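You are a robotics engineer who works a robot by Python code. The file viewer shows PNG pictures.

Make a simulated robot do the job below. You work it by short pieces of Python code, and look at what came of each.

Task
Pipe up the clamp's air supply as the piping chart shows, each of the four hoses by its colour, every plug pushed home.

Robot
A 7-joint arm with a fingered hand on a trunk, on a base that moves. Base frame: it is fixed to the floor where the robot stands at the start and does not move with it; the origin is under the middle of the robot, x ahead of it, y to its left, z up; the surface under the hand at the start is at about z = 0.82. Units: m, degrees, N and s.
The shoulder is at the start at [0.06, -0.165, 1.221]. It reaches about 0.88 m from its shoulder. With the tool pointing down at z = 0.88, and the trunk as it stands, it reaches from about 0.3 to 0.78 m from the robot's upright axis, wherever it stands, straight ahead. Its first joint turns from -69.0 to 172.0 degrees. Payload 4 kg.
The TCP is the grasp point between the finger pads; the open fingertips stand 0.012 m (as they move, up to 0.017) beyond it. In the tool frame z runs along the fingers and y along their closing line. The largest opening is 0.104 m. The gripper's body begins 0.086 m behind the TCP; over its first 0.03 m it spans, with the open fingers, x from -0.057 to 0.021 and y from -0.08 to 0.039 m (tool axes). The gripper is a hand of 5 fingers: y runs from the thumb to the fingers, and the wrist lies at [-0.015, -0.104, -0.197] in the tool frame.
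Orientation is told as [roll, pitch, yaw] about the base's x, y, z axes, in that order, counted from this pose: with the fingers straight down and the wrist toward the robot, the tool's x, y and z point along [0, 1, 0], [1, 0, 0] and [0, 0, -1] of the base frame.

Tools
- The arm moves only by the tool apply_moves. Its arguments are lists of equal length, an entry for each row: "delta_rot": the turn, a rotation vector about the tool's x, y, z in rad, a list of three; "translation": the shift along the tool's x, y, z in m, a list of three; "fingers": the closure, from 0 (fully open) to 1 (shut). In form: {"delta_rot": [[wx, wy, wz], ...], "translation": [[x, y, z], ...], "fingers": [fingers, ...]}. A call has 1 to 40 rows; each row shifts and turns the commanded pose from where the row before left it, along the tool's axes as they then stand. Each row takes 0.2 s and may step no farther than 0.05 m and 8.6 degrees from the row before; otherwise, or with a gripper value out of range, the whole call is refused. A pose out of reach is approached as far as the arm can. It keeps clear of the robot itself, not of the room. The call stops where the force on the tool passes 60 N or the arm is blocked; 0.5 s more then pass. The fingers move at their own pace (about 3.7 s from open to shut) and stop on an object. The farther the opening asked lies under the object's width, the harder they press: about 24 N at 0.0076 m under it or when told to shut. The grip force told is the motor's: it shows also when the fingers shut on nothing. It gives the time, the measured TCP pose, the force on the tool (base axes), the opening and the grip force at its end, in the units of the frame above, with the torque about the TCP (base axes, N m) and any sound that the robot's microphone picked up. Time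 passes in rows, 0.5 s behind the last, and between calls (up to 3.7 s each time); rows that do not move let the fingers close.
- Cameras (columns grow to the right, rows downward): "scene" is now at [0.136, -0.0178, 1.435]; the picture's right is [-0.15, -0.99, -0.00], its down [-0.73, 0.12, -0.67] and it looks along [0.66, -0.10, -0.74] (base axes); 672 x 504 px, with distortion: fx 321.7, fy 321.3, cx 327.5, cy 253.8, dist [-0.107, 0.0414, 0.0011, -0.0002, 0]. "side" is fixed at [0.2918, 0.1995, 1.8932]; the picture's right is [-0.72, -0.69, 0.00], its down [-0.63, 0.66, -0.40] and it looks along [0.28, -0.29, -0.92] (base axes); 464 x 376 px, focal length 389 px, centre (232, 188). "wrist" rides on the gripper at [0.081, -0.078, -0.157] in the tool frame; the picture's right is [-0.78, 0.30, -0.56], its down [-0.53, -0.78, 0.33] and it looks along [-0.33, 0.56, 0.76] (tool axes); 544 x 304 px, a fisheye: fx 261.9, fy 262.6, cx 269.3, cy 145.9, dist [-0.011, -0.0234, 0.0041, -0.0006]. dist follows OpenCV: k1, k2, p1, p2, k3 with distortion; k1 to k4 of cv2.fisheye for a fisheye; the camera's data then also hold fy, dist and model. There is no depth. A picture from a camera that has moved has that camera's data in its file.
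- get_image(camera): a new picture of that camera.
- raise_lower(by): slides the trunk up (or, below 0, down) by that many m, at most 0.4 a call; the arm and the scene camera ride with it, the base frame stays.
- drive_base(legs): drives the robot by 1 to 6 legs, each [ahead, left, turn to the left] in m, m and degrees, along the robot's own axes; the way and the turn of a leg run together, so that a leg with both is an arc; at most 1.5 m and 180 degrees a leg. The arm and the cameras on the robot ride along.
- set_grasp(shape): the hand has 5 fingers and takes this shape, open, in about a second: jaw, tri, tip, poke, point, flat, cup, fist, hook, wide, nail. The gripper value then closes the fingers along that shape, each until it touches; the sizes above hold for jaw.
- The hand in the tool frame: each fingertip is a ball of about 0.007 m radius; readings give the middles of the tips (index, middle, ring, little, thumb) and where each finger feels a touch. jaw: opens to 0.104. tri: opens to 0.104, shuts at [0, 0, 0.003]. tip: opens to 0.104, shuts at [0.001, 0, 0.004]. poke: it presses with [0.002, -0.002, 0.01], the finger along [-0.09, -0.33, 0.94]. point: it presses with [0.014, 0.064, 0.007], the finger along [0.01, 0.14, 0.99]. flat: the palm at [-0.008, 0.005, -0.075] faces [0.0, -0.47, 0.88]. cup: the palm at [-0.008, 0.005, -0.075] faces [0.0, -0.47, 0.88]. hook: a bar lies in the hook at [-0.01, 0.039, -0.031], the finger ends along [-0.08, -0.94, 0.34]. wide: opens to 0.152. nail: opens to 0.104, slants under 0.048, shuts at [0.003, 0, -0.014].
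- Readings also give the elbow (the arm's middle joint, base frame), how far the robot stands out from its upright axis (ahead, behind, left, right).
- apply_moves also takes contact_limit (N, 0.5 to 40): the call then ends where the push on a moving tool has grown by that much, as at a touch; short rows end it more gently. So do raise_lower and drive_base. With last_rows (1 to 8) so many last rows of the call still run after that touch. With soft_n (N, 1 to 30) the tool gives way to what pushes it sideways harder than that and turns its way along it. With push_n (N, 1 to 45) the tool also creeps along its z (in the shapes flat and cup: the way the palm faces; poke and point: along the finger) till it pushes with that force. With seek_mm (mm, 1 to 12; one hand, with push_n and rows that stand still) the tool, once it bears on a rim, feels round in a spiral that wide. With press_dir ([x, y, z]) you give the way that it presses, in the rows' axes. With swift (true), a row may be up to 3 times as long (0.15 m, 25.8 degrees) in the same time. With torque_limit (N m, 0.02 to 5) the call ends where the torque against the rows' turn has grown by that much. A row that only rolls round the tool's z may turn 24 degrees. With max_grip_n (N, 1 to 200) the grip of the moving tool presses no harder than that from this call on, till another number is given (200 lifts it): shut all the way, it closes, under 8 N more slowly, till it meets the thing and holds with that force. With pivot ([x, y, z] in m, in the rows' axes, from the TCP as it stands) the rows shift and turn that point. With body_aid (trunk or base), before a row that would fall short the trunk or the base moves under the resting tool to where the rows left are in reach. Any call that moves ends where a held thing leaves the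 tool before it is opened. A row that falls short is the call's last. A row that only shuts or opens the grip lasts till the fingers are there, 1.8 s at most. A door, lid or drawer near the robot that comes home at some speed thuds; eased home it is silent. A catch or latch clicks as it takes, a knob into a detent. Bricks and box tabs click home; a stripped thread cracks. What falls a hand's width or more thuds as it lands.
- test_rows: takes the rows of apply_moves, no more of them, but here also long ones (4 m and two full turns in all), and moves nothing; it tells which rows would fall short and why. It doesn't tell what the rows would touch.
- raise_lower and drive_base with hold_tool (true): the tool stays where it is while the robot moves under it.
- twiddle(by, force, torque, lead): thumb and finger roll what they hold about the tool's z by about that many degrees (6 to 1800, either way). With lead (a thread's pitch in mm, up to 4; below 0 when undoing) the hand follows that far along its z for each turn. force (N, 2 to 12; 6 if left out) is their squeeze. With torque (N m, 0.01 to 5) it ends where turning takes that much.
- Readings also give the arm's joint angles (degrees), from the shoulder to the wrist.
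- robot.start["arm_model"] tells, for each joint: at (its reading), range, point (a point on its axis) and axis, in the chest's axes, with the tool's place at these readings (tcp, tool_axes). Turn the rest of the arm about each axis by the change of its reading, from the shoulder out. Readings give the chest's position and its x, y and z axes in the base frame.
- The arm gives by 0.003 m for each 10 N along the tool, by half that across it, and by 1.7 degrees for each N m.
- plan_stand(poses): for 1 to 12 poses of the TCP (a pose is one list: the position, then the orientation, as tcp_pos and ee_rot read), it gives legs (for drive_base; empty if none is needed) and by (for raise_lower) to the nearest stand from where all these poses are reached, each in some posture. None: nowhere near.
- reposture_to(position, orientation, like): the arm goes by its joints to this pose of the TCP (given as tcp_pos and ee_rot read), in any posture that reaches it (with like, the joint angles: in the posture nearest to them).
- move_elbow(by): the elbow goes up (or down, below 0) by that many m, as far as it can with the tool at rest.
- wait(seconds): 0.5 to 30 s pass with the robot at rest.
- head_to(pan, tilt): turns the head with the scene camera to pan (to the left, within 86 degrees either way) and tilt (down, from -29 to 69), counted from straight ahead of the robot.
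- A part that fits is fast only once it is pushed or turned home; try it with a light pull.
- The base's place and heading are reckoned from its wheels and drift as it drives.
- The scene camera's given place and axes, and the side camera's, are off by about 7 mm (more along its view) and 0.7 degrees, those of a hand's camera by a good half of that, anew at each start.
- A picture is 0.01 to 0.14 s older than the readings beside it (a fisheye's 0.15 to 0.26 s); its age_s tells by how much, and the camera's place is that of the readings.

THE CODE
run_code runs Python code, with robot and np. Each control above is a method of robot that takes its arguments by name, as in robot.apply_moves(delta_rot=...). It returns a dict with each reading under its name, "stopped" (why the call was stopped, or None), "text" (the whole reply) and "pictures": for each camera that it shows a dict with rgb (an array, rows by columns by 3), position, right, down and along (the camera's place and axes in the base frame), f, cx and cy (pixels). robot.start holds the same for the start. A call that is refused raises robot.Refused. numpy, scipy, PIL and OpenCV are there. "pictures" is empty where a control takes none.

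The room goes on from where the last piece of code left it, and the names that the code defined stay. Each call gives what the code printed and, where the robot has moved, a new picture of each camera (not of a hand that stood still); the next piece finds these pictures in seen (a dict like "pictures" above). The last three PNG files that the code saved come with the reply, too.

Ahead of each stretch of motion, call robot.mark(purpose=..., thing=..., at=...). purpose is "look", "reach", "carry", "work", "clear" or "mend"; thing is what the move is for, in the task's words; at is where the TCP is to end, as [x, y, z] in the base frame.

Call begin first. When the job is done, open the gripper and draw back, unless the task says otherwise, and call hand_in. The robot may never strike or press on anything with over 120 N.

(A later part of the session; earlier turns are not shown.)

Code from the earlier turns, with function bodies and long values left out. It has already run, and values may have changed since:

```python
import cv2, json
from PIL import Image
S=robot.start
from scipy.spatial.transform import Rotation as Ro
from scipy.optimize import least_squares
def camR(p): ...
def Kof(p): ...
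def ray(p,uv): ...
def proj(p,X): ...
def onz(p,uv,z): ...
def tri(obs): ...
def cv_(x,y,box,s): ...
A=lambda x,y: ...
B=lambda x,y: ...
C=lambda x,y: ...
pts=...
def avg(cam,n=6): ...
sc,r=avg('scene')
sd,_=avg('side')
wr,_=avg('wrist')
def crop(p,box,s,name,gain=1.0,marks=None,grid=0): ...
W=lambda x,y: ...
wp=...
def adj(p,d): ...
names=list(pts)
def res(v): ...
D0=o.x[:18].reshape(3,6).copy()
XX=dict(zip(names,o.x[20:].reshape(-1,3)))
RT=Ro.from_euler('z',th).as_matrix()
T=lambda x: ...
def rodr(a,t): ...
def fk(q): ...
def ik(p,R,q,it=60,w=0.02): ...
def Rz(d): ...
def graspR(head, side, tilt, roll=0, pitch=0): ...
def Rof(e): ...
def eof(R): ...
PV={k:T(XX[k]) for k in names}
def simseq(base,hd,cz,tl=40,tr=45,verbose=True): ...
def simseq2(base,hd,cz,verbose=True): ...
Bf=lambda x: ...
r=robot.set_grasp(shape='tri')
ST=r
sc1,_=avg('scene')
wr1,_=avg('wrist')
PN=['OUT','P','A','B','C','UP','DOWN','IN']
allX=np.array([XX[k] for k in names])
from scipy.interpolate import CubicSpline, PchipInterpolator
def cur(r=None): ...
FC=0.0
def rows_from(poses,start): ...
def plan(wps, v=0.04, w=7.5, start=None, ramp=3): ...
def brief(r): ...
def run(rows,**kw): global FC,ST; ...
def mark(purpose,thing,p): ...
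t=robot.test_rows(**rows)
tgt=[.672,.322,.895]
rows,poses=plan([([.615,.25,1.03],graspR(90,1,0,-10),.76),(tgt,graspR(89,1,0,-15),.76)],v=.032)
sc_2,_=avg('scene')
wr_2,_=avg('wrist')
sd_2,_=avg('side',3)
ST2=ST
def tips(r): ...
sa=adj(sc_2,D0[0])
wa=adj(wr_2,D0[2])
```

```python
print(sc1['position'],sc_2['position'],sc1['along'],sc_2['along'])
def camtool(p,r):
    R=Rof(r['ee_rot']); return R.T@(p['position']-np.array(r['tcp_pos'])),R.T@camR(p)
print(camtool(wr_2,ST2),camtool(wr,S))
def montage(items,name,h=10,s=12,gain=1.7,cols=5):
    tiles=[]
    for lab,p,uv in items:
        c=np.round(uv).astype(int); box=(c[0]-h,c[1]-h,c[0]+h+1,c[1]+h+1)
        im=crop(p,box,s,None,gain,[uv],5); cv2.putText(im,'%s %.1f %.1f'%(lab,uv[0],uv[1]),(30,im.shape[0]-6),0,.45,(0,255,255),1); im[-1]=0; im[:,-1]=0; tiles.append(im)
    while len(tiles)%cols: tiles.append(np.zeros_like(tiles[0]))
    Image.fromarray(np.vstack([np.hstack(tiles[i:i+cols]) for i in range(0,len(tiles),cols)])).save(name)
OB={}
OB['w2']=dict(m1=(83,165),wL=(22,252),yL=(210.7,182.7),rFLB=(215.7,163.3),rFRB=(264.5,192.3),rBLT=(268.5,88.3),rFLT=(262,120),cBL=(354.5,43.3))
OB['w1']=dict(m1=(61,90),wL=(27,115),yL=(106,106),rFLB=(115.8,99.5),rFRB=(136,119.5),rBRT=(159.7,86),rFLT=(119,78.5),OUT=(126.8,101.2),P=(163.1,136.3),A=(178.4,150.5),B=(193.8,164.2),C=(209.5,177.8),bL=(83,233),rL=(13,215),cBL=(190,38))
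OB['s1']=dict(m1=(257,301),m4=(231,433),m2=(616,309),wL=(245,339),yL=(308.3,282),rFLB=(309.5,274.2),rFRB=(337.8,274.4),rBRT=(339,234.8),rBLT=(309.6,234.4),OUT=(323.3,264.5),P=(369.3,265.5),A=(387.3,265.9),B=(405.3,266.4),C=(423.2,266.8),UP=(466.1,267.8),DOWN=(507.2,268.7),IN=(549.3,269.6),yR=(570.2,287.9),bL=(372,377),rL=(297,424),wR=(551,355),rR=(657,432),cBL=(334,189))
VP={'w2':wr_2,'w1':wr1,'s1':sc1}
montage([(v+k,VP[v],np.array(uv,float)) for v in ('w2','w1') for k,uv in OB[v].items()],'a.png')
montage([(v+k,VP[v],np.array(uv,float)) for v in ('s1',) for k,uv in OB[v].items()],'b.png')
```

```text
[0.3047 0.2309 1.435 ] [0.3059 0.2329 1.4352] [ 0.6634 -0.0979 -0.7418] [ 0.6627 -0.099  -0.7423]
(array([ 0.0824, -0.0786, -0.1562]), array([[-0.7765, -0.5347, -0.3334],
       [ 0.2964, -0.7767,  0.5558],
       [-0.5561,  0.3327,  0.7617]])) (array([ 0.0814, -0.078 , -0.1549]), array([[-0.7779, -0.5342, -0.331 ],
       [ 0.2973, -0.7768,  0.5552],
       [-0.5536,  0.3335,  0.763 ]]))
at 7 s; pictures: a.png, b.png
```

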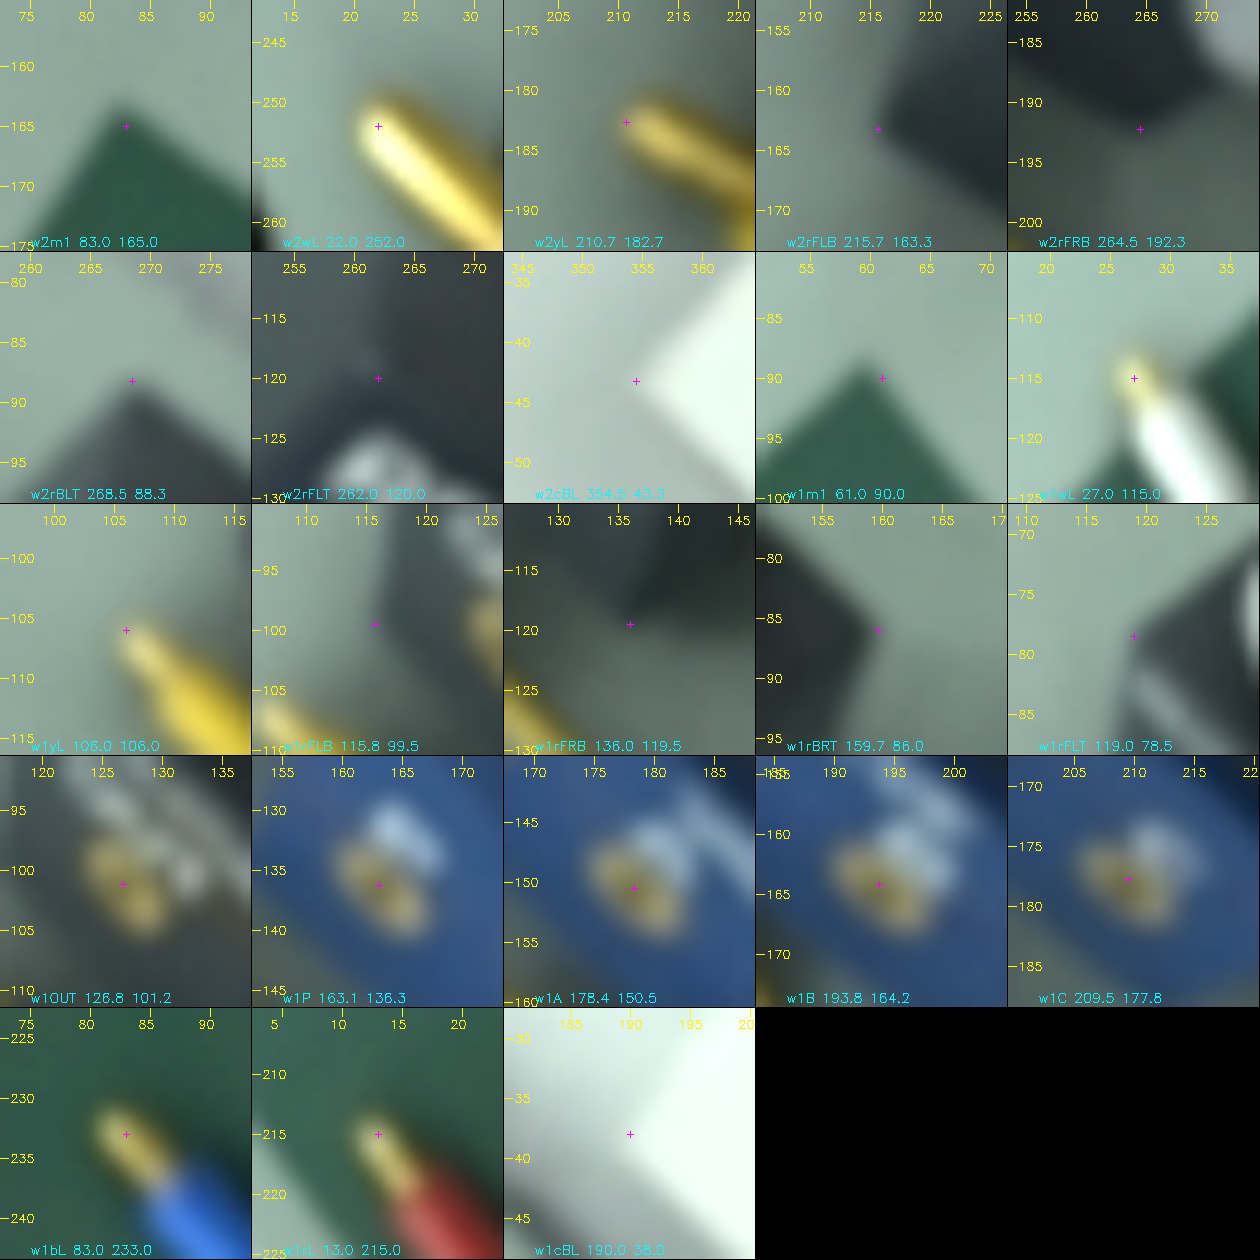

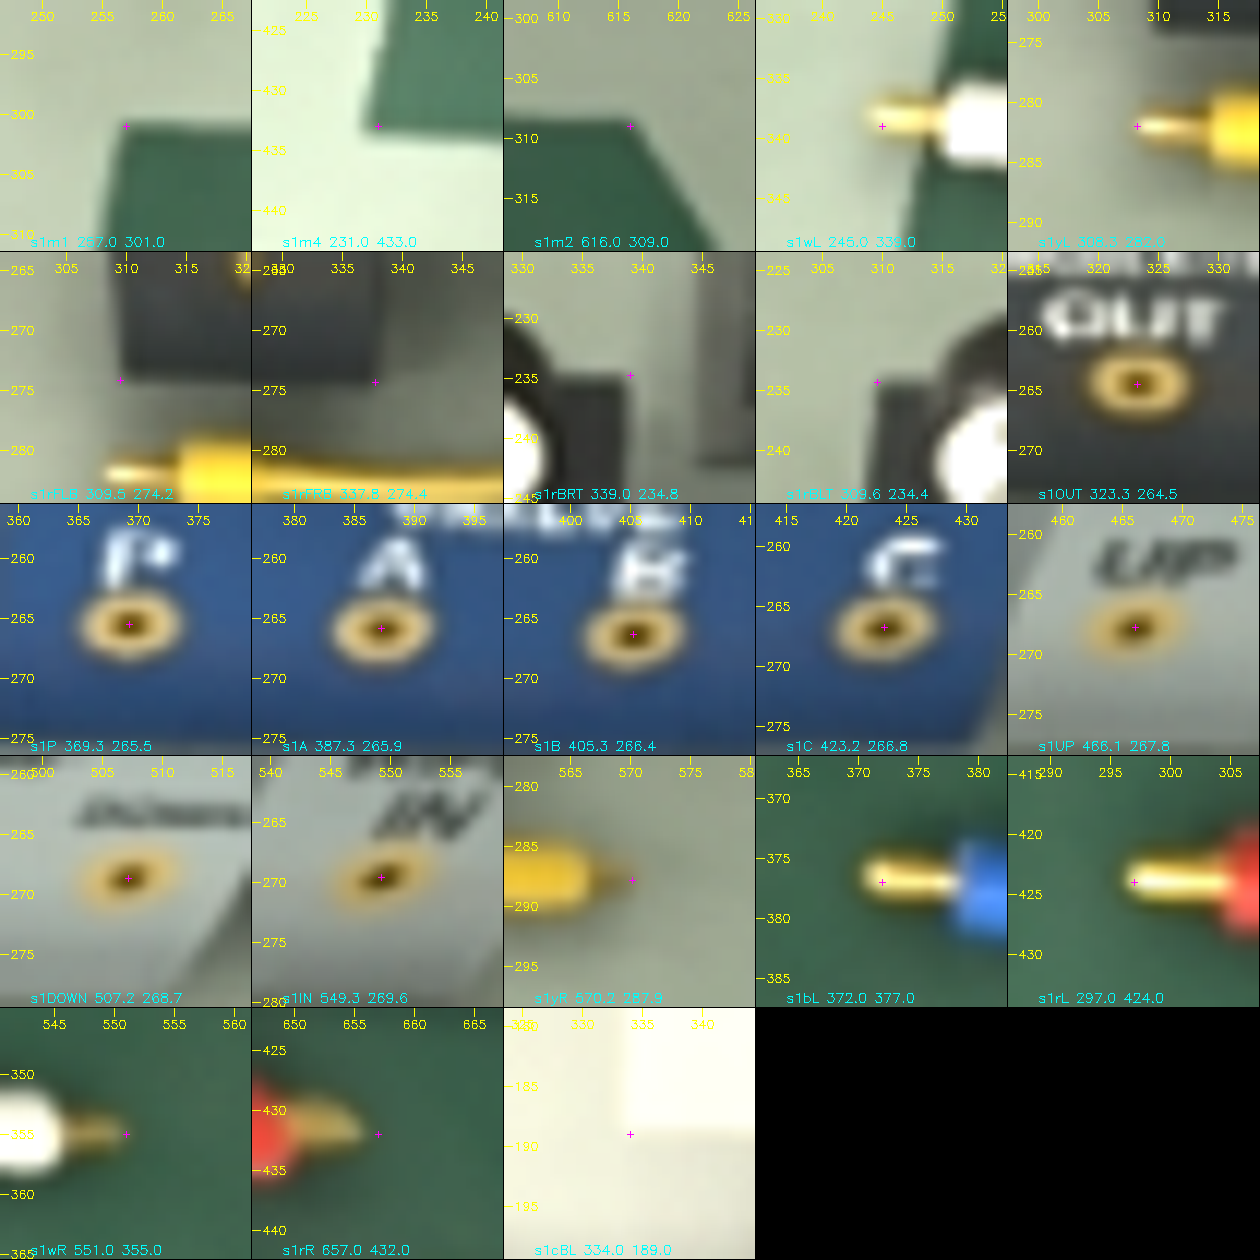

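```python
OB['w2'].update(m1=(82.4,162.8),wL=(21.0,250.3),rBLT=(268.6,88.0))
OB['w1'].update(m1=(59.3,88.0),wL=(26.2,113.3),yL=(105.8,105.4),bL=(81.2,231.0),rL=(12.0,213.6),cBL=(189.7,38.2))
OB['s1'].update(m1=(256.5,300.6),m4=(229.8,433.4),m2=(616.5,308.7),wL=(243.5,338.1),bL=(370.6,376.5),rL=(296.1,423.6),wR=(551.0,354.9),rR=(655.8,431.4),cBL=(333.9,188.7))
OB['s0']={k:tuple(v[0]) for k,v in pts.items()}; OB['d0']={k:tuple(v[1]) for k,v in pts.items()}; OB['w0']={k:tuple(v) for k,v in wp.items()}
OB['s0'].update(rFLB=(213.2,238.0),rFRB=(237.6,238.4),rBRT=(235.6,202.0),OUT=(221.6,228.1),P=(261.7,228.7),A=(277.7,228.9),B=(293.8,229.2),C=(310.0,229.5))
VP.update(s0=sc,d0=sd,w0=wr); RD={'w0':S,'w1':r,'w2':ST2}
def fuse(p,r,MT):
    R=Rof(r['ee_rot']); q=dict(p); q['position']=(p['position']+np.array(r['tcp_pos'])+R@MT[0])/2
    q['right'],q['down'],q['along']=Ro.from_matrix([camR(p),R@MT[1]]).mean().as_matrix().T
    return q
def mount():
    m=[camtool(VP[k],RD[k]) for k in RD]
    return np.array([.081,-.078,-.157])*.7+.3*np.mean([x[0] for x in m],0),Ro.from_matrix([x[1] for x in m]).mean().as_matrix()
PAR=dict(yaw=0.,zt=.818,zp=.8574,zb=.90,zm=.819,uf=.736,ub=.79,rw=.032,ox=0.,oy=0.,oa=0.,cBLz=.988)
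for k in PN: PAR['v'+k]=PV[k][1]+.005
for k in ('yL','yR','wL','wR','bL','bR','rL','rR'): PAR[k+'u'],PAR[k+'v']=PV[k][:2]
PAR.update(mu0=.375,mu1=.655,mv0=-.375,mv1=.46,cBLu=.85,cBLv=.29)
def model(P):
    M={k:[P['uf'],P['v'+k],P['zp']] for k in PN}
    for k in ('yL','yR','wL','wR','bL','bR','rL','rR'): M[k]=[P[k+'u'],P[k+'v'],(P['zt'] if k[0]=='y' else P['zm'])+.007]
    M.update(m1=[P['mu1'],P['mv1'],P['zm']],m2=[P['mu1'],P['mv0'],P['zm']],m3=[P['mu0'],P['mv0'],P['zm']],m4=[P['mu0'],P['mv1'],P['zm']],cBL=[P['cBLu'],P['cBLv'],P['cBLz']])
    for n,l,rr in (('r',P['vOUT']+P['rw'],P['vOUT']-P['rw']),('v',P['vP']+P.get('vw',.026),P['vC']-P.get('vw',.026)),('k',P['vUP']+P.get('kw',.026),P['vDOWN']-P.get('kw',.026)),('i',P['vIN']+P.get('iw',.037),P['vIN']-P.get('iw',.037))):
        for a,u in (('F',P['uf']),('B',P['ub'])):
            for b,v in (('L',l),('R',rr)):
                for c,z in (('B',P['zt']),('T',P['zb'])): M[n+a+b+c]=[u,v,z]
    Rg=Rz(np.degrees(P['yaw'])); c=np.array([.73,.1,0])
    return {k:RT@(Rg@(np.array(v)-c)+c) for k,v in M.items()}
EXTRA=[]
def BA(show=True):
    global PAR,DC,MM,MT,VA
    MT=mount(); keys=list(PAR); vs=list(OB); base={v:(fuse(VP[v],RD[v],MT) if v in RD else VP[v]) for v in vs}
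    def unpack(x):
        P=dict(zip(keys,x)); D=x[len(keys):len(keys)+18].reshape(3,6); N=x[len(keys)+18:].reshape(-1,6); cams={}
        for v,n in zip(vs,N):
            c=adj(base[v],D['sdw'.index(v[0])]+n)
            if v[1:]=='0':
                Rg=Rz(np.degrees(P['oa'])); c['position']=Rg@c['position']+[P['ox'],P['oy'],0]; c['right'],c['down'],c['along']=(Rg@camR(c)).T
            cams[v]=c
        return P,D,N,cams
    def f(x):
        P,D,N,cams=unpack(x); M=model(P); r=[]
        for v in vs:
            ks=list(OB[v]); sg=np.array([.2 if k in PN else .4 for k in ks])*(1.5 if v[1:]=='0' else 1)
            r+=list(((proj(cams[v],[M[k] for k in ks]).reshape(-1,2)-np.array([OB[v][k] for k in ks]))/sg[:,None]).ravel())
        r+=list(D.ravel()/np.array([.004,.004,.007,.007,.007,.007]*2+[.002,.002,.0035,.004,.004,.004]))
        r+=list((N/np.array([.0007]*3+[.0015]*3)).ravel()); r.append((P['zm']-P['zt']-.001)/.001); r.append((P['zt']-.82)/.005)
        for e in EXTRA: r+=list(np.atleast_1d(e(P,M,D)))
        return np.array(r)
    o=least_squares(f,np.r_[[PAR[k] for k in keys],D0.ravel(),np.zeros(6*len(vs))],x_scale=.01)
    PAR,DC,N,VA=unpack(o.x); MM=model(PAR); sg=np.sqrt(np.diag(np.linalg.pinv(o.jac.T@o.jac)))
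    if show:
        print('cost',o.cost,len(o.fun)); print({k:(round(PAR[k],4),round(s*1000,1)) for k,s in zip(keys,sg)}); print(DC)
        for v in vs:
            print(v,{k:tuple(np.round(proj(VA[v],MM[k])-OB[v][k],1)) for k in OB[v] if np.abs(proj(VA[v],MM[k])-OB[v][k]).max()>.55})
np.set_printoptions(legacy='1.25')
BA()
wa=VA['w2']
for n,uv in (('tip',(210.7,182.7)),('front',(222.3,188.5)),('rear',(244.5,200.5)),('taper',(250,205)),('hose',(268,214))): print(n,T(onz(wa,uv,PAR['zt']+.007)))
print(proj(wa,tips(ST)))
crop(wa,(200,155,300,235),13,'a.png',1.6,proj(wa,tips(ST)),10);
crop(wa,(10,235,110,304),13,'b.png',1.3,None,10);
```

```text
cost 43.45559468688756 258
{'yaw': (-0.0031, 3.1), 'zt': (0.819, 2.3), 'zp': (0.8572, 2.3), 'zb': (0.9011, 2.2), 'zm': (0.8187, 2.4), 'uf': (0.7354, 2.3), 'ub': (0.7891, 2.4), 'rw': (0.0335, 0.2), 'ox': (0.0062, 1.5), 'oy': (0.004, 2.0), 'oa': (-0.0005, 1.9), 'cBLz': (0.9868, 2.2), 'vOUT': (0.3098, 2.0), 'vP': (0.2035, 2.0), 'vA': (0.1615, 2.0), 'vB': (0.1198, 2.0), 'vC': (0.0778, 2.1), 'vUP': (-0.024, 2.2), 'vDOWN': (-0.1237, 2.4), 'vIN': (-0.2285, 2.6), 'yLu': (0.7053, 2.3), 'yLv': (0.344, 2.0), 'yRu': (0.7055, 2.4), 'yRv': (-0.2848, 2.8), 'wLu': (0.5577, 2.5), 'wLv': (0.4668, 2.1), 'wRu': (0.5346, 2.5), 'wRv': (-0.1634, 2.5), 'bLu': (0.4867, 2.5), 'bLv': (0.209, 2.0), 'bRu': (0.4151, 2.8), 'bRv': (-0.4177, 3.2), 'rLu': (0.3974, 2.7), 'rLv': (0.3424, 2.0), 'rRu': (0.397, 2.7), 'rRv': (-0.2896, 2.8), 'mu0': (0.3766, 2.7), 'mu1': (0.6543, 2.4), 'mv0': (-0.3772, 3.0), 'mv1': (0.4589, 2.1), 'cBLu': (0.8549, 2.3), 'cBLv': (0.2907, 2.0)}
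[[ 0.0015  0.002   0.002  -0.0077 -0.0046 -0.0003]
 [ 0.0013 -0.0015  0.0017 -0.0019  0.0043 -0.0049]
 [ 0.0004 -0.0007 -0.003  -0.0032  0.002   0.0025]]
w2 {'rFLT': (-0.8, -0.8)}
w1 {'yL': (-0.1, 0.8)}
s1 {'wL': (0.6, -0.1), 'cBL': (-0.6, -0.7)}
s0 {'yL': (-0.8, 0.3), 'wL': (-0.7, -0.6), 'rL': (-0.7, -0.4)}
d0 {'wR': (-0.0, -0.9), 'rR': (0.0, -0.7)}
w0 {'m1': (-0.2, -0.6)}
tip [0.7054 0.3441 0.826 ]
front [0.7063 0.3306 0.826 ]
rear [0.7066 0.3033 0.826 ]
taper [0.7048 0.2958 0.826 ]
hose [0.7054 0.2719 0.826 ]
[[262.6771 167.8193]
 [280.672  178.5771]
 [344.469  202.4986]
 [362.8896 209.5511]
 [257.735  216.4764]]
at 7 s; pictures: a.png, b.png
```

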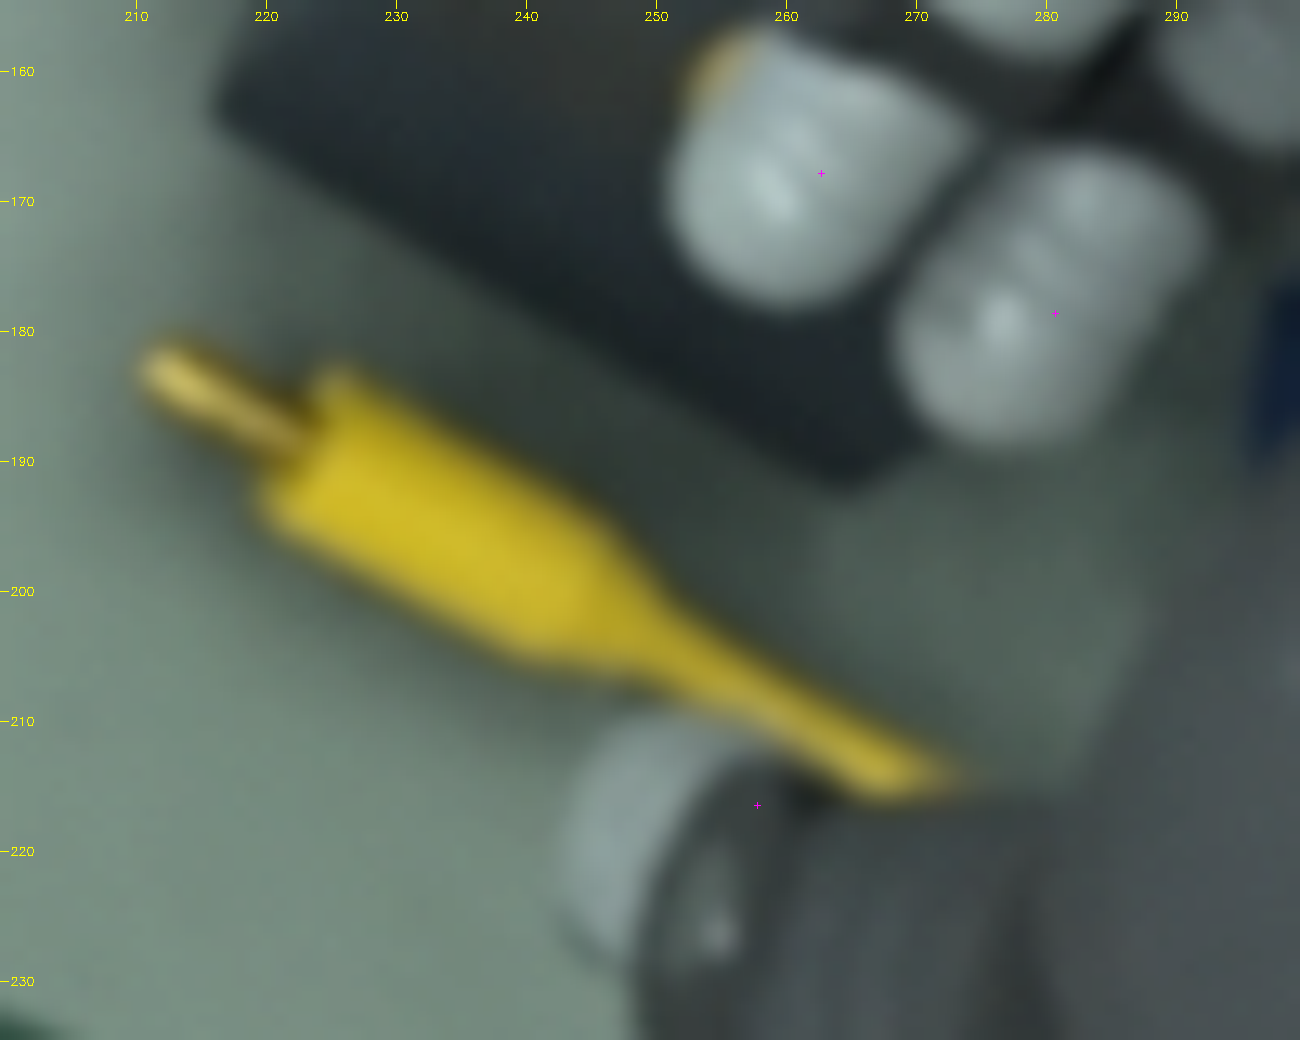

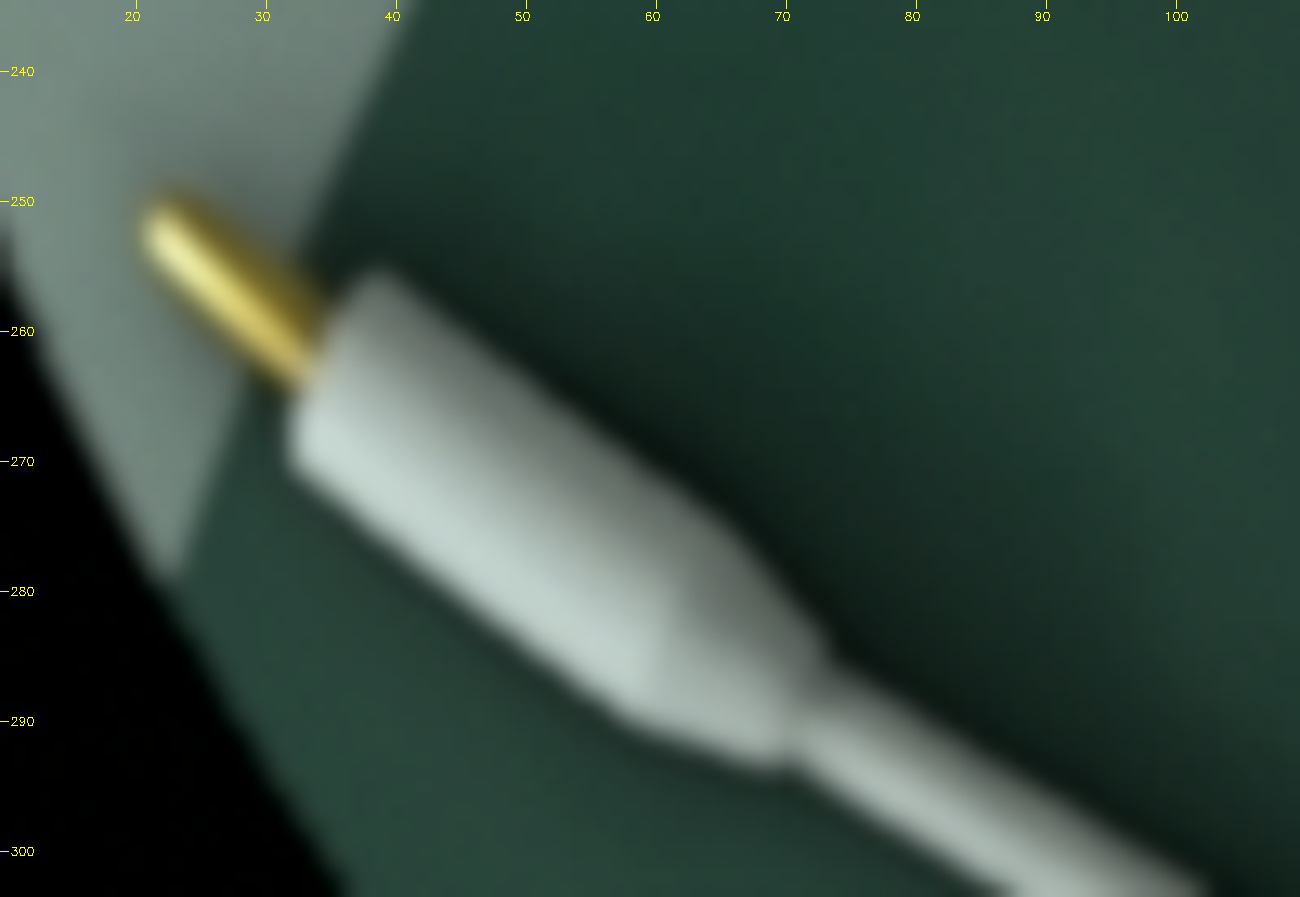

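```python
def toolcam(D=None):
    q=dict(wr_2); q['position']=MT[0]; q['right'],q['down'],q['along']=MT[1].T
    return adj(q,(DC if D is None else D)[2])
FT=[(np.array(ST2['fingertips'][0]),(259.7,169.5)),(np.array(ST2['fingertips'][1]),(277.2,180.3))]
EXTRA=[lambda P,M,D:np.concatenate([(proj(toolcam(D),x)-uv)/1.0 for x,uv in FT])]
BA()
wa=VA['w2']
for n,uv in (('tip',(210.4,182.0)),('front',(222.3,188.3)),('rear',(243,200.3)),('taper',(250,204.3)),('hose',(266,212.5))): print(n,T(onz(wa,uv,PAR['zt']+.0065)))
print(proj(toolcam(),np.array(ST['fingertips'])))
tp=tips(RD['w1'])
montage([('i',VA['w1'],proj(VA['w1'],tp[0])),('t',VA['w1'],proj(VA['w1'],tp[4])),('si',VA['s1'],proj(VA['s1'],tp[0])),('sm',VA['s0'],proj(VA['s1'],tp[1])),('st',VA['s1'],proj(VA['s1'],tp[4]))],'a.png',h=18,s=11,cols=3)
# finger joints: intersect wrist rays with the index finger's plane (tool x)
tc=toolcam()
def onx(uv,x):
    d=ray(tc,uv); return tc['position']+d*(x-tc['position'][0])/d[0]
print('DIP cap',onx((263.7,148.5),.0175),'PIP cap',onx((284,129),.019),'knuckle',onx((333,105),.016))
```

```text
cost 44.25838653257448 262
{'yaw': (-0.0026, 3.0), 'zt': (0.8204, 2.0), 'zp': (0.8585, 2.0), 'zb': (0.9024, 1.9), 'zm': (0.82, 2.1), 'uf': (0.7365, 1.7), 'ub': (0.7902, 1.9), 'rw': (0.0335, 0.2), 'ox': (0.0063, 1.4), 'oy': (0.0042, 2.0), 'oa': (-0.0005, 1.9), 'cBLz': (0.9881, 1.9), 'vOUT': (0.309, 1.2), 'vP': (0.2028, 1.2), 'vA': (0.1608, 1.2), 'vB': (0.1191, 1.2), 'vC': (0.0772, 1.3), 'vUP': (-0.0245, 1.4), 'vDOWN': (-0.1242, 1.6), 'vIN': (-0.2289, 1.8), 'yLu': (0.7065, 1.8), 'yLv': (0.3432, 1.3), 'yRu': (0.7067, 1.9), 'yRv': (-0.2852, 2.0), 'wLu': (0.559, 1.8), 'wLv': (0.4659, 1.4), 'wRu': (0.5358, 1.9), 'wRv': (-0.1638, 1.8), 'bLu': (0.488, 1.9), 'bLv': (0.2084, 1.3), 'bRu': (0.4164, 2.2), 'bRv':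 (-0.4179, 2.6), 'rLu': (0.3988, 2.0), 'rLv': (0.3416, 1.3), 'rRu': (0.3983, 1.9), 'rRv': (-0.2899, 2.1), 'mu0': (0.378, 2.0), 'mu1': (0.6555, 1.8), 'mv0': (-0.3775, 2.3), 'mv1': (0.458, 1.4), 'cBLu': (0.8558, 1.9), 'cBLv': (0.2899, 1.3)}
[[ 0.0023  0.0008  0.0022 -0.0071 -0.0047 -0.0007]
 [ 0.0013 -0.0019  0.002  -0.0008  0.0041 -0.0051]
 [ 0.002  -0.0015 -0.0027 -0.003   0.002   0.002 ]]
w2 {'rFLT': (-0.8, -0.8)}
w1 {'yL': (-0.1, 0.8)}
s1 {'wL': (0.6, -0.1), 'cBL': (-0.6, -0.8)}
s0 {'yL': (-0.8, 0.3), 'wL': (-0.7, -0.6), 'rL': (-0.7, -0.4)}
d0 {'wR': (-0.0, -0.9), 'rR': (0.0, -0.7)}
w0 {'m1': (-0.2, -0.6)}
tip [0.7073 0.3436 0.8269]
front [0.7078 0.3296 0.8269]
rear [0.7072 0.3039 0.8269]
taper [0.707  0.2949 0.8269]
hose [0.7073 0.2736 0.8269]
[[259.6292 169.4087]
 [277.7671 180.174 ]
 [341.111  204.674 ]
 [359.7228 211.7771]
 [254.4241 218.2489]]
DIP cap [ 0.0175  0.0284 -0.0075] PIP cap [ 0.019   0.0342 -0.0323] knuckle [ 0.016   0.0326 -0.0768]
at 7 s; pictures: a.png
```

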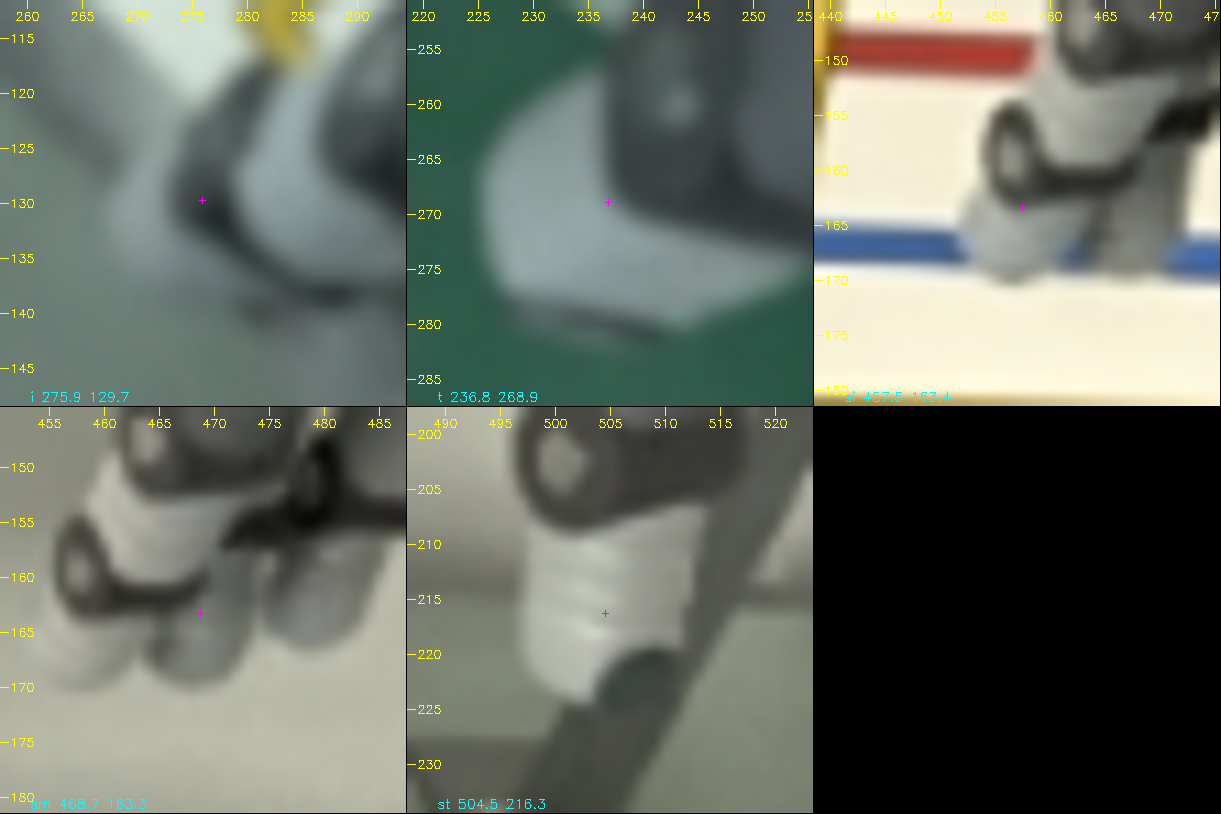

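```python
Rg=graspR(89.5,1,0,-25)
rows,poses=plan([([.7035,.3146,.850],Rg,.85)],v=.025,ramp=2)
t=robot.test_rows(**rows); print(t['text'])
mark('reach','yellow hose, left plug',[.704,.3146,.8365])
if 'every row' in t['text']:
    run(rows)
    w,_=avg('wrist',3); wa=adj(fuse(w,ST,MT),DC[2])
    crop(wa,(200,130,320,235),10,'a.png',1.6,proj(wa,[Bf([.7073,.3436,.8269]),Bf([.7078,.3296,.8269]),MM['rFLB'],MM['rFRB'],MM['OUT']]),10);
```

```text
every row is in reach
fingertips at the last pose, as now bent (base frame): [[0.769, 0.19, 0.854], [0.766, 0.173, 0.854], [0.715, 0.166, 0.896], [0.709, 0.156, 0.902], [0.732, 0.188, 0.838]]
stopped: None | T [0.7043 0.317  0.8503] head 89.9 pitch 0.5 roll -25.3 F [-1.1  0.1  0.5]
  clock: 9.0 | wrist_torque: [0.04, -0.05, -0.03] | grip_width: 0.0142 | gripper_force: 0.0 | fingertips: [[0.0087, 0.0134, 0.0043], [-0.0082, 0.013, 0.0041], [-0.0248, -0.007, -0.0547], [-0.0367, -0.0078, -0.0621], [0.0001, -0.0139, 0.0031]] | touch: [-, [-0.008, 0.0505, -0.0264], -, -, -] | joint angles: [95.1, 15.9, -142.9, 105.8, -163.9, 77.0, -38.9] | elbow: [0.5592, 0.0026, 1.2352] | joints allow a turn about the tool's z of: [310.0, 0.0] | chest position: [0.1723, 0.2461, 1.2211]
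at 9 s; pictures: scene, wrist, side, a.png
```

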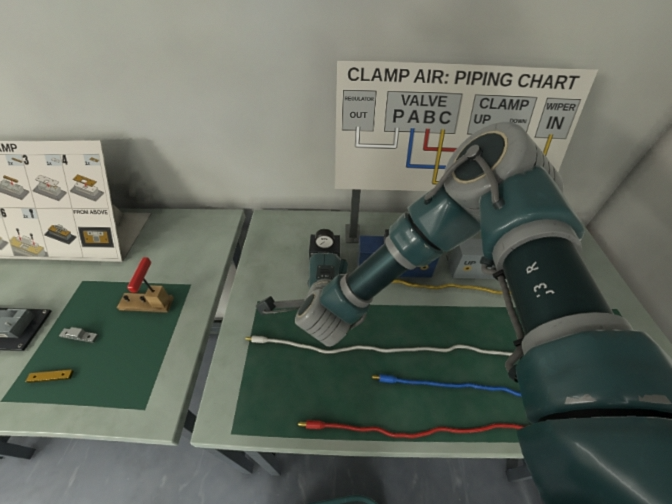

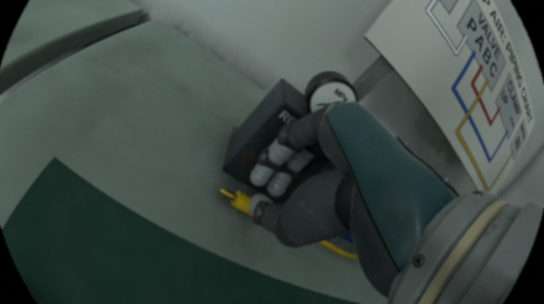

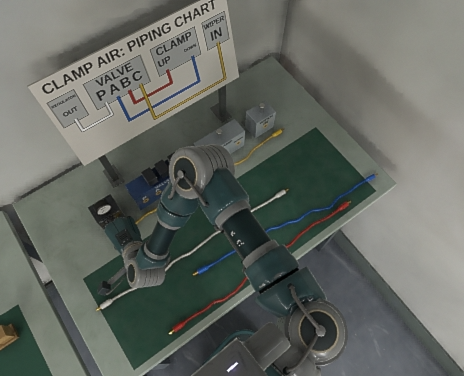

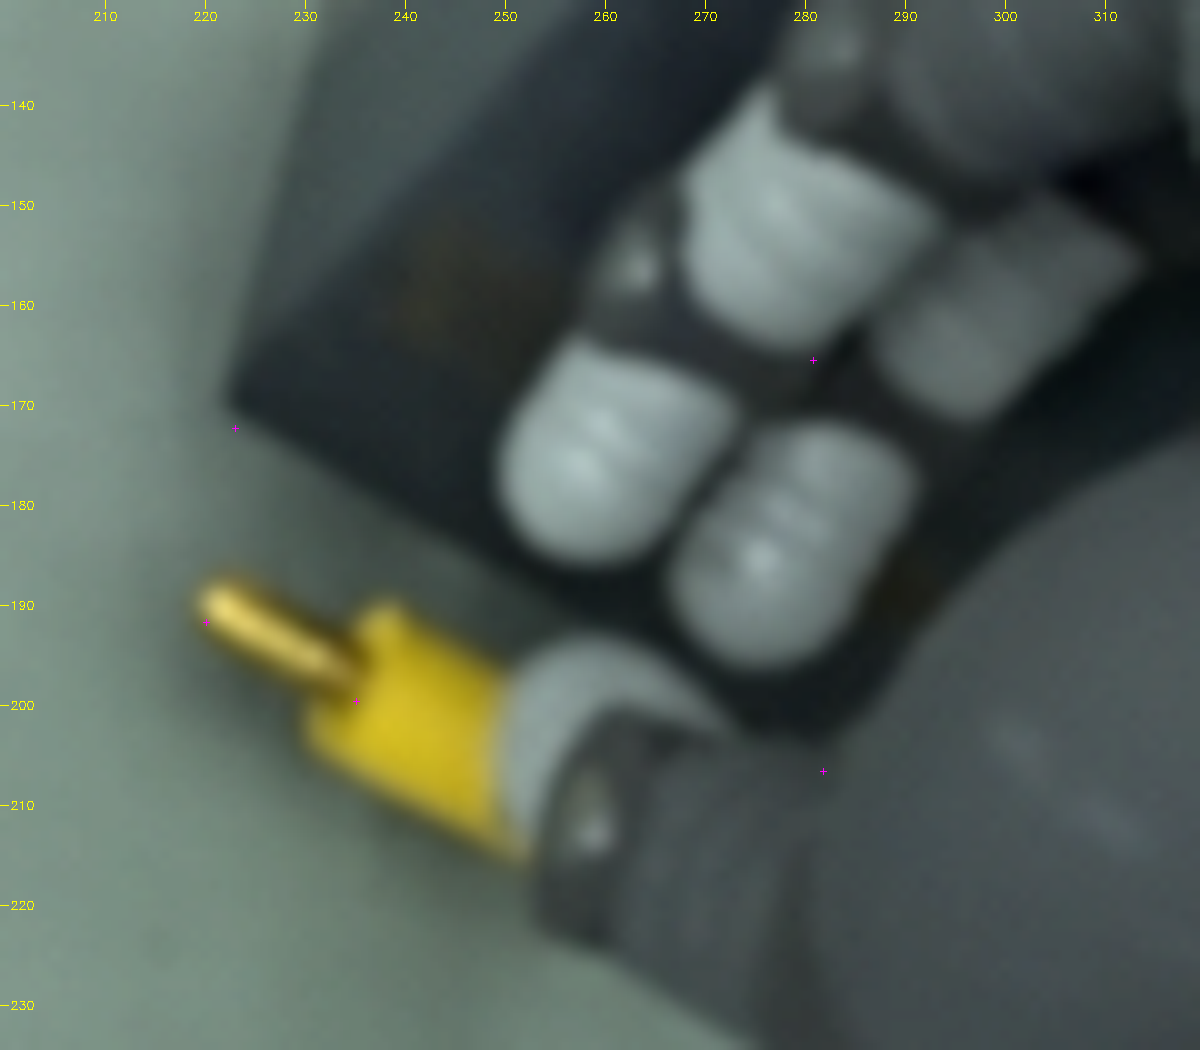

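```python
VP['w3']=w; RD['w3']=ST
p,R=cur()
rows,_=plan([(p+[-.001,0,-.003],R,.85),(p+[-.001,0,-.0145],R,.85)],v=.003,ramp=2)
run(rows,contact_limit=3)
w,_=avg('wrist',3); wa=adj(fuse(w,ST,MT),DC[2])
crop(wa,(200,130,320,235),8,'a.png',1.6,proj(wa,[Bf([.7073,.3436,.8269]),Bf([.7078,.3296,.8269]),MM['rFLB'],MM['rFRB'],MM['OUT']]),10);
print(T(tips(ST)))
```

```text
stopped: stopped in row 6: the force on the tool changed by as much as was asked; the commanded pose now lies on the row's line, as far along as the tool got | T [0.7022 0.3161 0.8391] head 89.8 pitch 0.3 roll -25.3 F [ 0.5  0.9 -0.7]
  clock: 10.7 | wrist_torque: [-0.02, -0.01, -0.01] | grip_width: 0.0148 | gripper_force: 0.2 | fingertips: [[0.0077, 0.0155, 0.004], [-0.0087, 0.015, 0.0044], [-0.0248, -0.007, -0.0547], [-0.0372, -0.0072, -0.0611], [-0.0001, -0.0147, 0.0029]] | touch: [-, -, -, -, [0.0045, -0.0189, 0.0115]] | joint angles: [93.6, 14.3, -144.3, 103.9, -164.4, 76.7, -37.1] | elbow: [0.5597, 0.0149, 1.2294] | joints allow a turn about the tool's z of: [310.0, 0.0] | chest position: [0.172, 0.2457, 1.2259] | stopped in row 6: the force on the tool changed by as much as was asked; the commanded pose now lies on the row's line, as far along as the tool got
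[[0.718  0.3238 0.8421]
 [0.7176 0.3074 0.8415]
 [0.6724 0.2912 0.8854]
 [0.6695 0.2788 0.8911]
 [0.6902 0.3161 0.8302]]
at 11 s; pictures: scene, wrist, side, a.png
```

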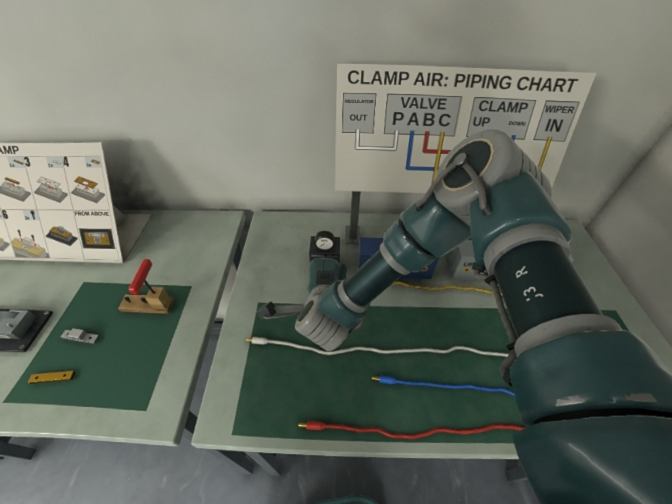

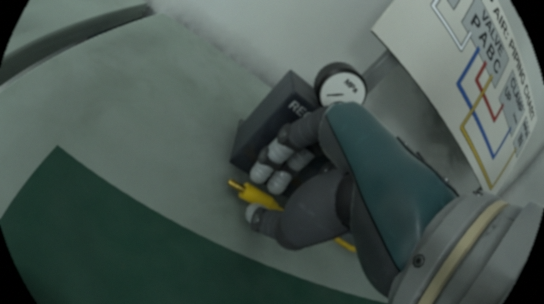

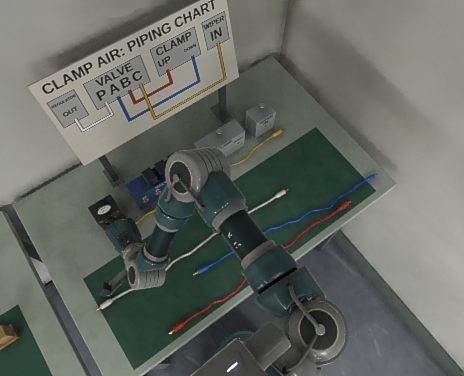

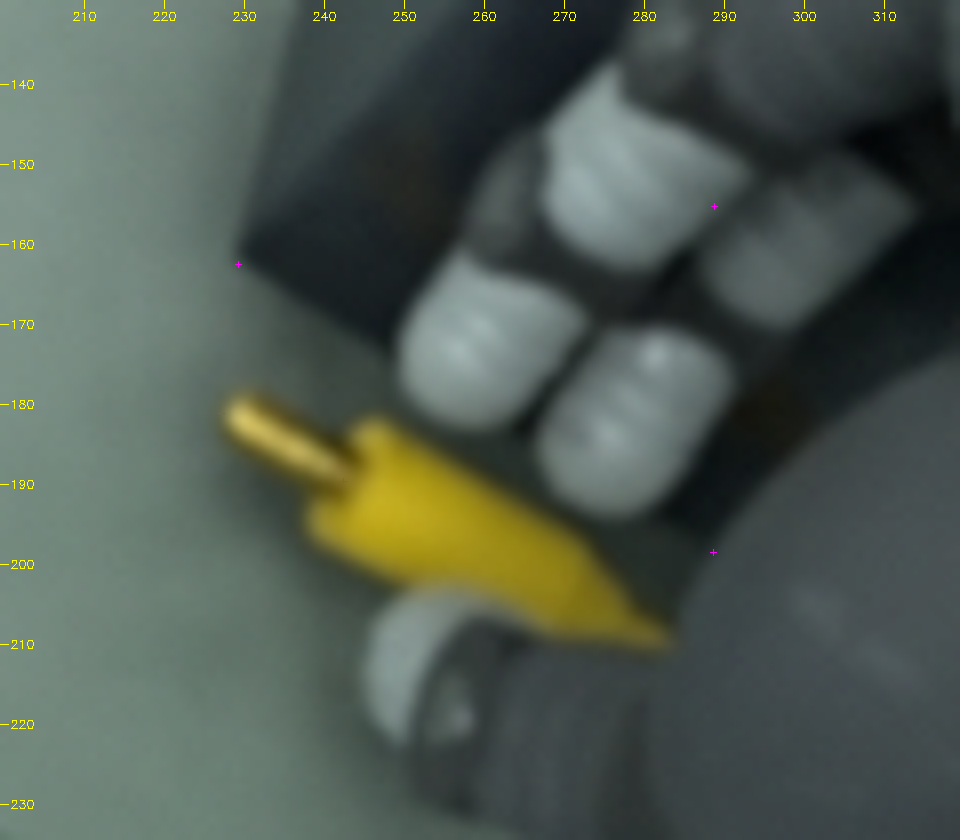

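```python
VP['w4']=w; RD['w4']=ST
def handcam(r=None,w=None):
    p,R=cur(r); tc=toolcam(); q=dict(w or tc); q['position']=p+R@tc['position']; q['right'],q['down'],q['along']=(R@camR(tc)).T; return q
hc=handcam()
for uv in ((227.5,180),(242.5,188.8),(270,203.5)): print(onz(hc,uv,.827))
print(onz(hc,(228.5,161.3),.8205))
p,R=cur()
mark('reach','yellow hose, left plug',p+[.001,0,-.002])
dr,tr=rows_from([(p+np.array([.001,0,-.002])*s,R) for s in (.3,.6,1,1,1,1)],(p,R))
run(dict(delta_rot=dr,translation=tr,fingers=[1.]*6),max_grip_n=5)
def look(box=(200,130,320,235),s=8,n=3,name='a.png',marks=None):
    global w
    w,_=avg('wrist',n); crop(w,box,s,name,1.6,marks,10); return w
look(); print(T(tips(ST)))
```

```text
[0.7089 0.343  0.827 ]
[0.7089 0.3291 0.827 ]
[0.71   0.3019 0.827 ]
[0.7383 0.343  0.8205]
stopped: None | T [0.7039 0.3172 0.8387] head 89.9 pitch 0.5 roll -25.6 F [-0.5 -1.6  6.7]
  clock: 12.9 | mean force: [-0.1, -0.75, 7.19] | wrist_torque: [0.03, -0.07, -0.01] | grip_width: 0.0016 | gripper_force: 4.5 | fingertips: [[0.0092, 0.0047, 0.0044], [-0.0086, 0.0085, 0.0046], [-0.0243, -0.0057, -0.0629], [-0.0364, -0.0055, -0.0688], [0.0001, -0.0054, 0.0004]] | touch: [[0.0082, 0.0025, 0.0076], [-0.0064, 0.0052, 0.0115], -, -, [0.0019, -0.0024, 0.0059]] | joint angles: [94.4, 13.5, -145.2, 104.0, -163.8, 76.5, -36.0] | elbow: [0.5608, 0.0132, 1.2347] | joints allow a turn about the tool's z of: [310.0, 0.0] | chest position: [0.1712, 0.2461, 1.2221]
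[[0.71   0.3264 0.8368]
 [0.7135 0.3086 0.8382]
 [0.6715 0.2926 0.8928]
 [0.6691 0.2804 0.8981]
 [0.6992 0.3174 0.836 ]]
at 13 s; pictures: scene, wrist, side, a.png
```

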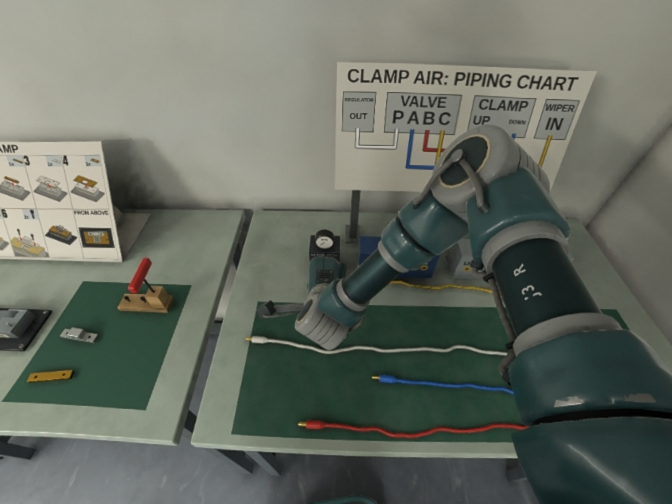

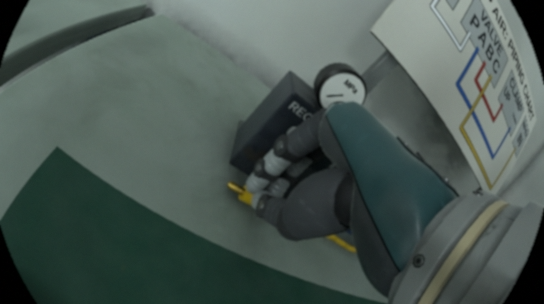

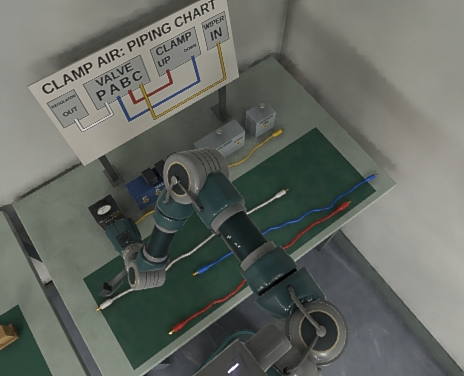

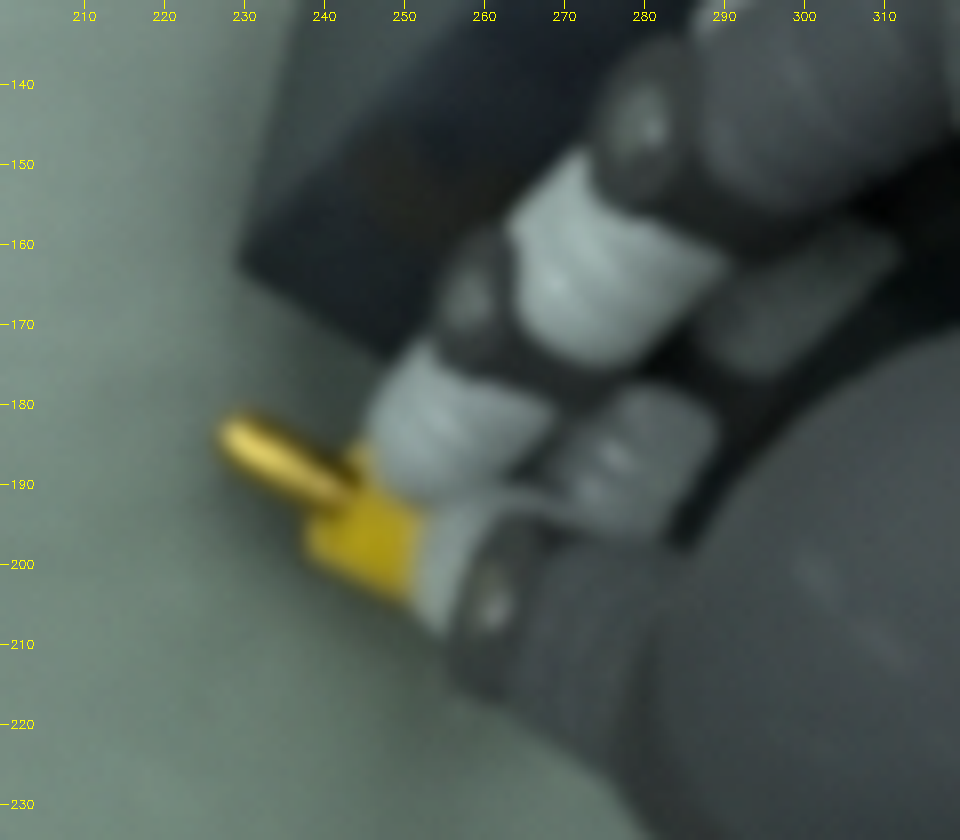

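```python
p,R=cur()
tg=p+[-.031,0,0]
mark('work','yellow hose, left plug',tg)
rows,_=plan([(tg,R,1.)],v=.007,ramp=2)
print(robot.test_rows(**rows)['text'])
run(rows)
look();
```

```text
every row is in reach
fingertips at the last pose, as now bent (base frame): [[0.726, 0.199, 0.835], [0.725, 0.18, 0.836], [0.682, 0.172, 0.891], [0.677, 0.162, 0.897], [0.714, 0.192, 0.834]]
stopped: None | T [0.6717 0.3176 0.8371] head 89.9 pitch 0.4 roll -25.2 F [-0.2  0.3  0.4]
  clock: 14.6 | wrist_torque: [0.07, 0.03, -0.03] | grip_width: 0.0 | gripper_force: 5.0 | fingertips: [[0.0094, 0.0056, 0.0025], [-0.0091, 0.0071, 0.0028], [-0.0251, -0.0062, -0.0619], [-0.0362, -0.0064, -0.0671], [-0.0001, -0.0042, 0.0022]] | joint angles: [93.8, 13.1, -145.1, 108.8, -164.0, 81.6, -34.6] | elbow: [0.5641, 0.0179, 1.2311] | joints allow a turn about the tool's z of: [300.0, 0.0] | chest position: [0.1727, 0.2455, 1.2229]
at 15 s; pictures: scene, wrist, side, a.png
```

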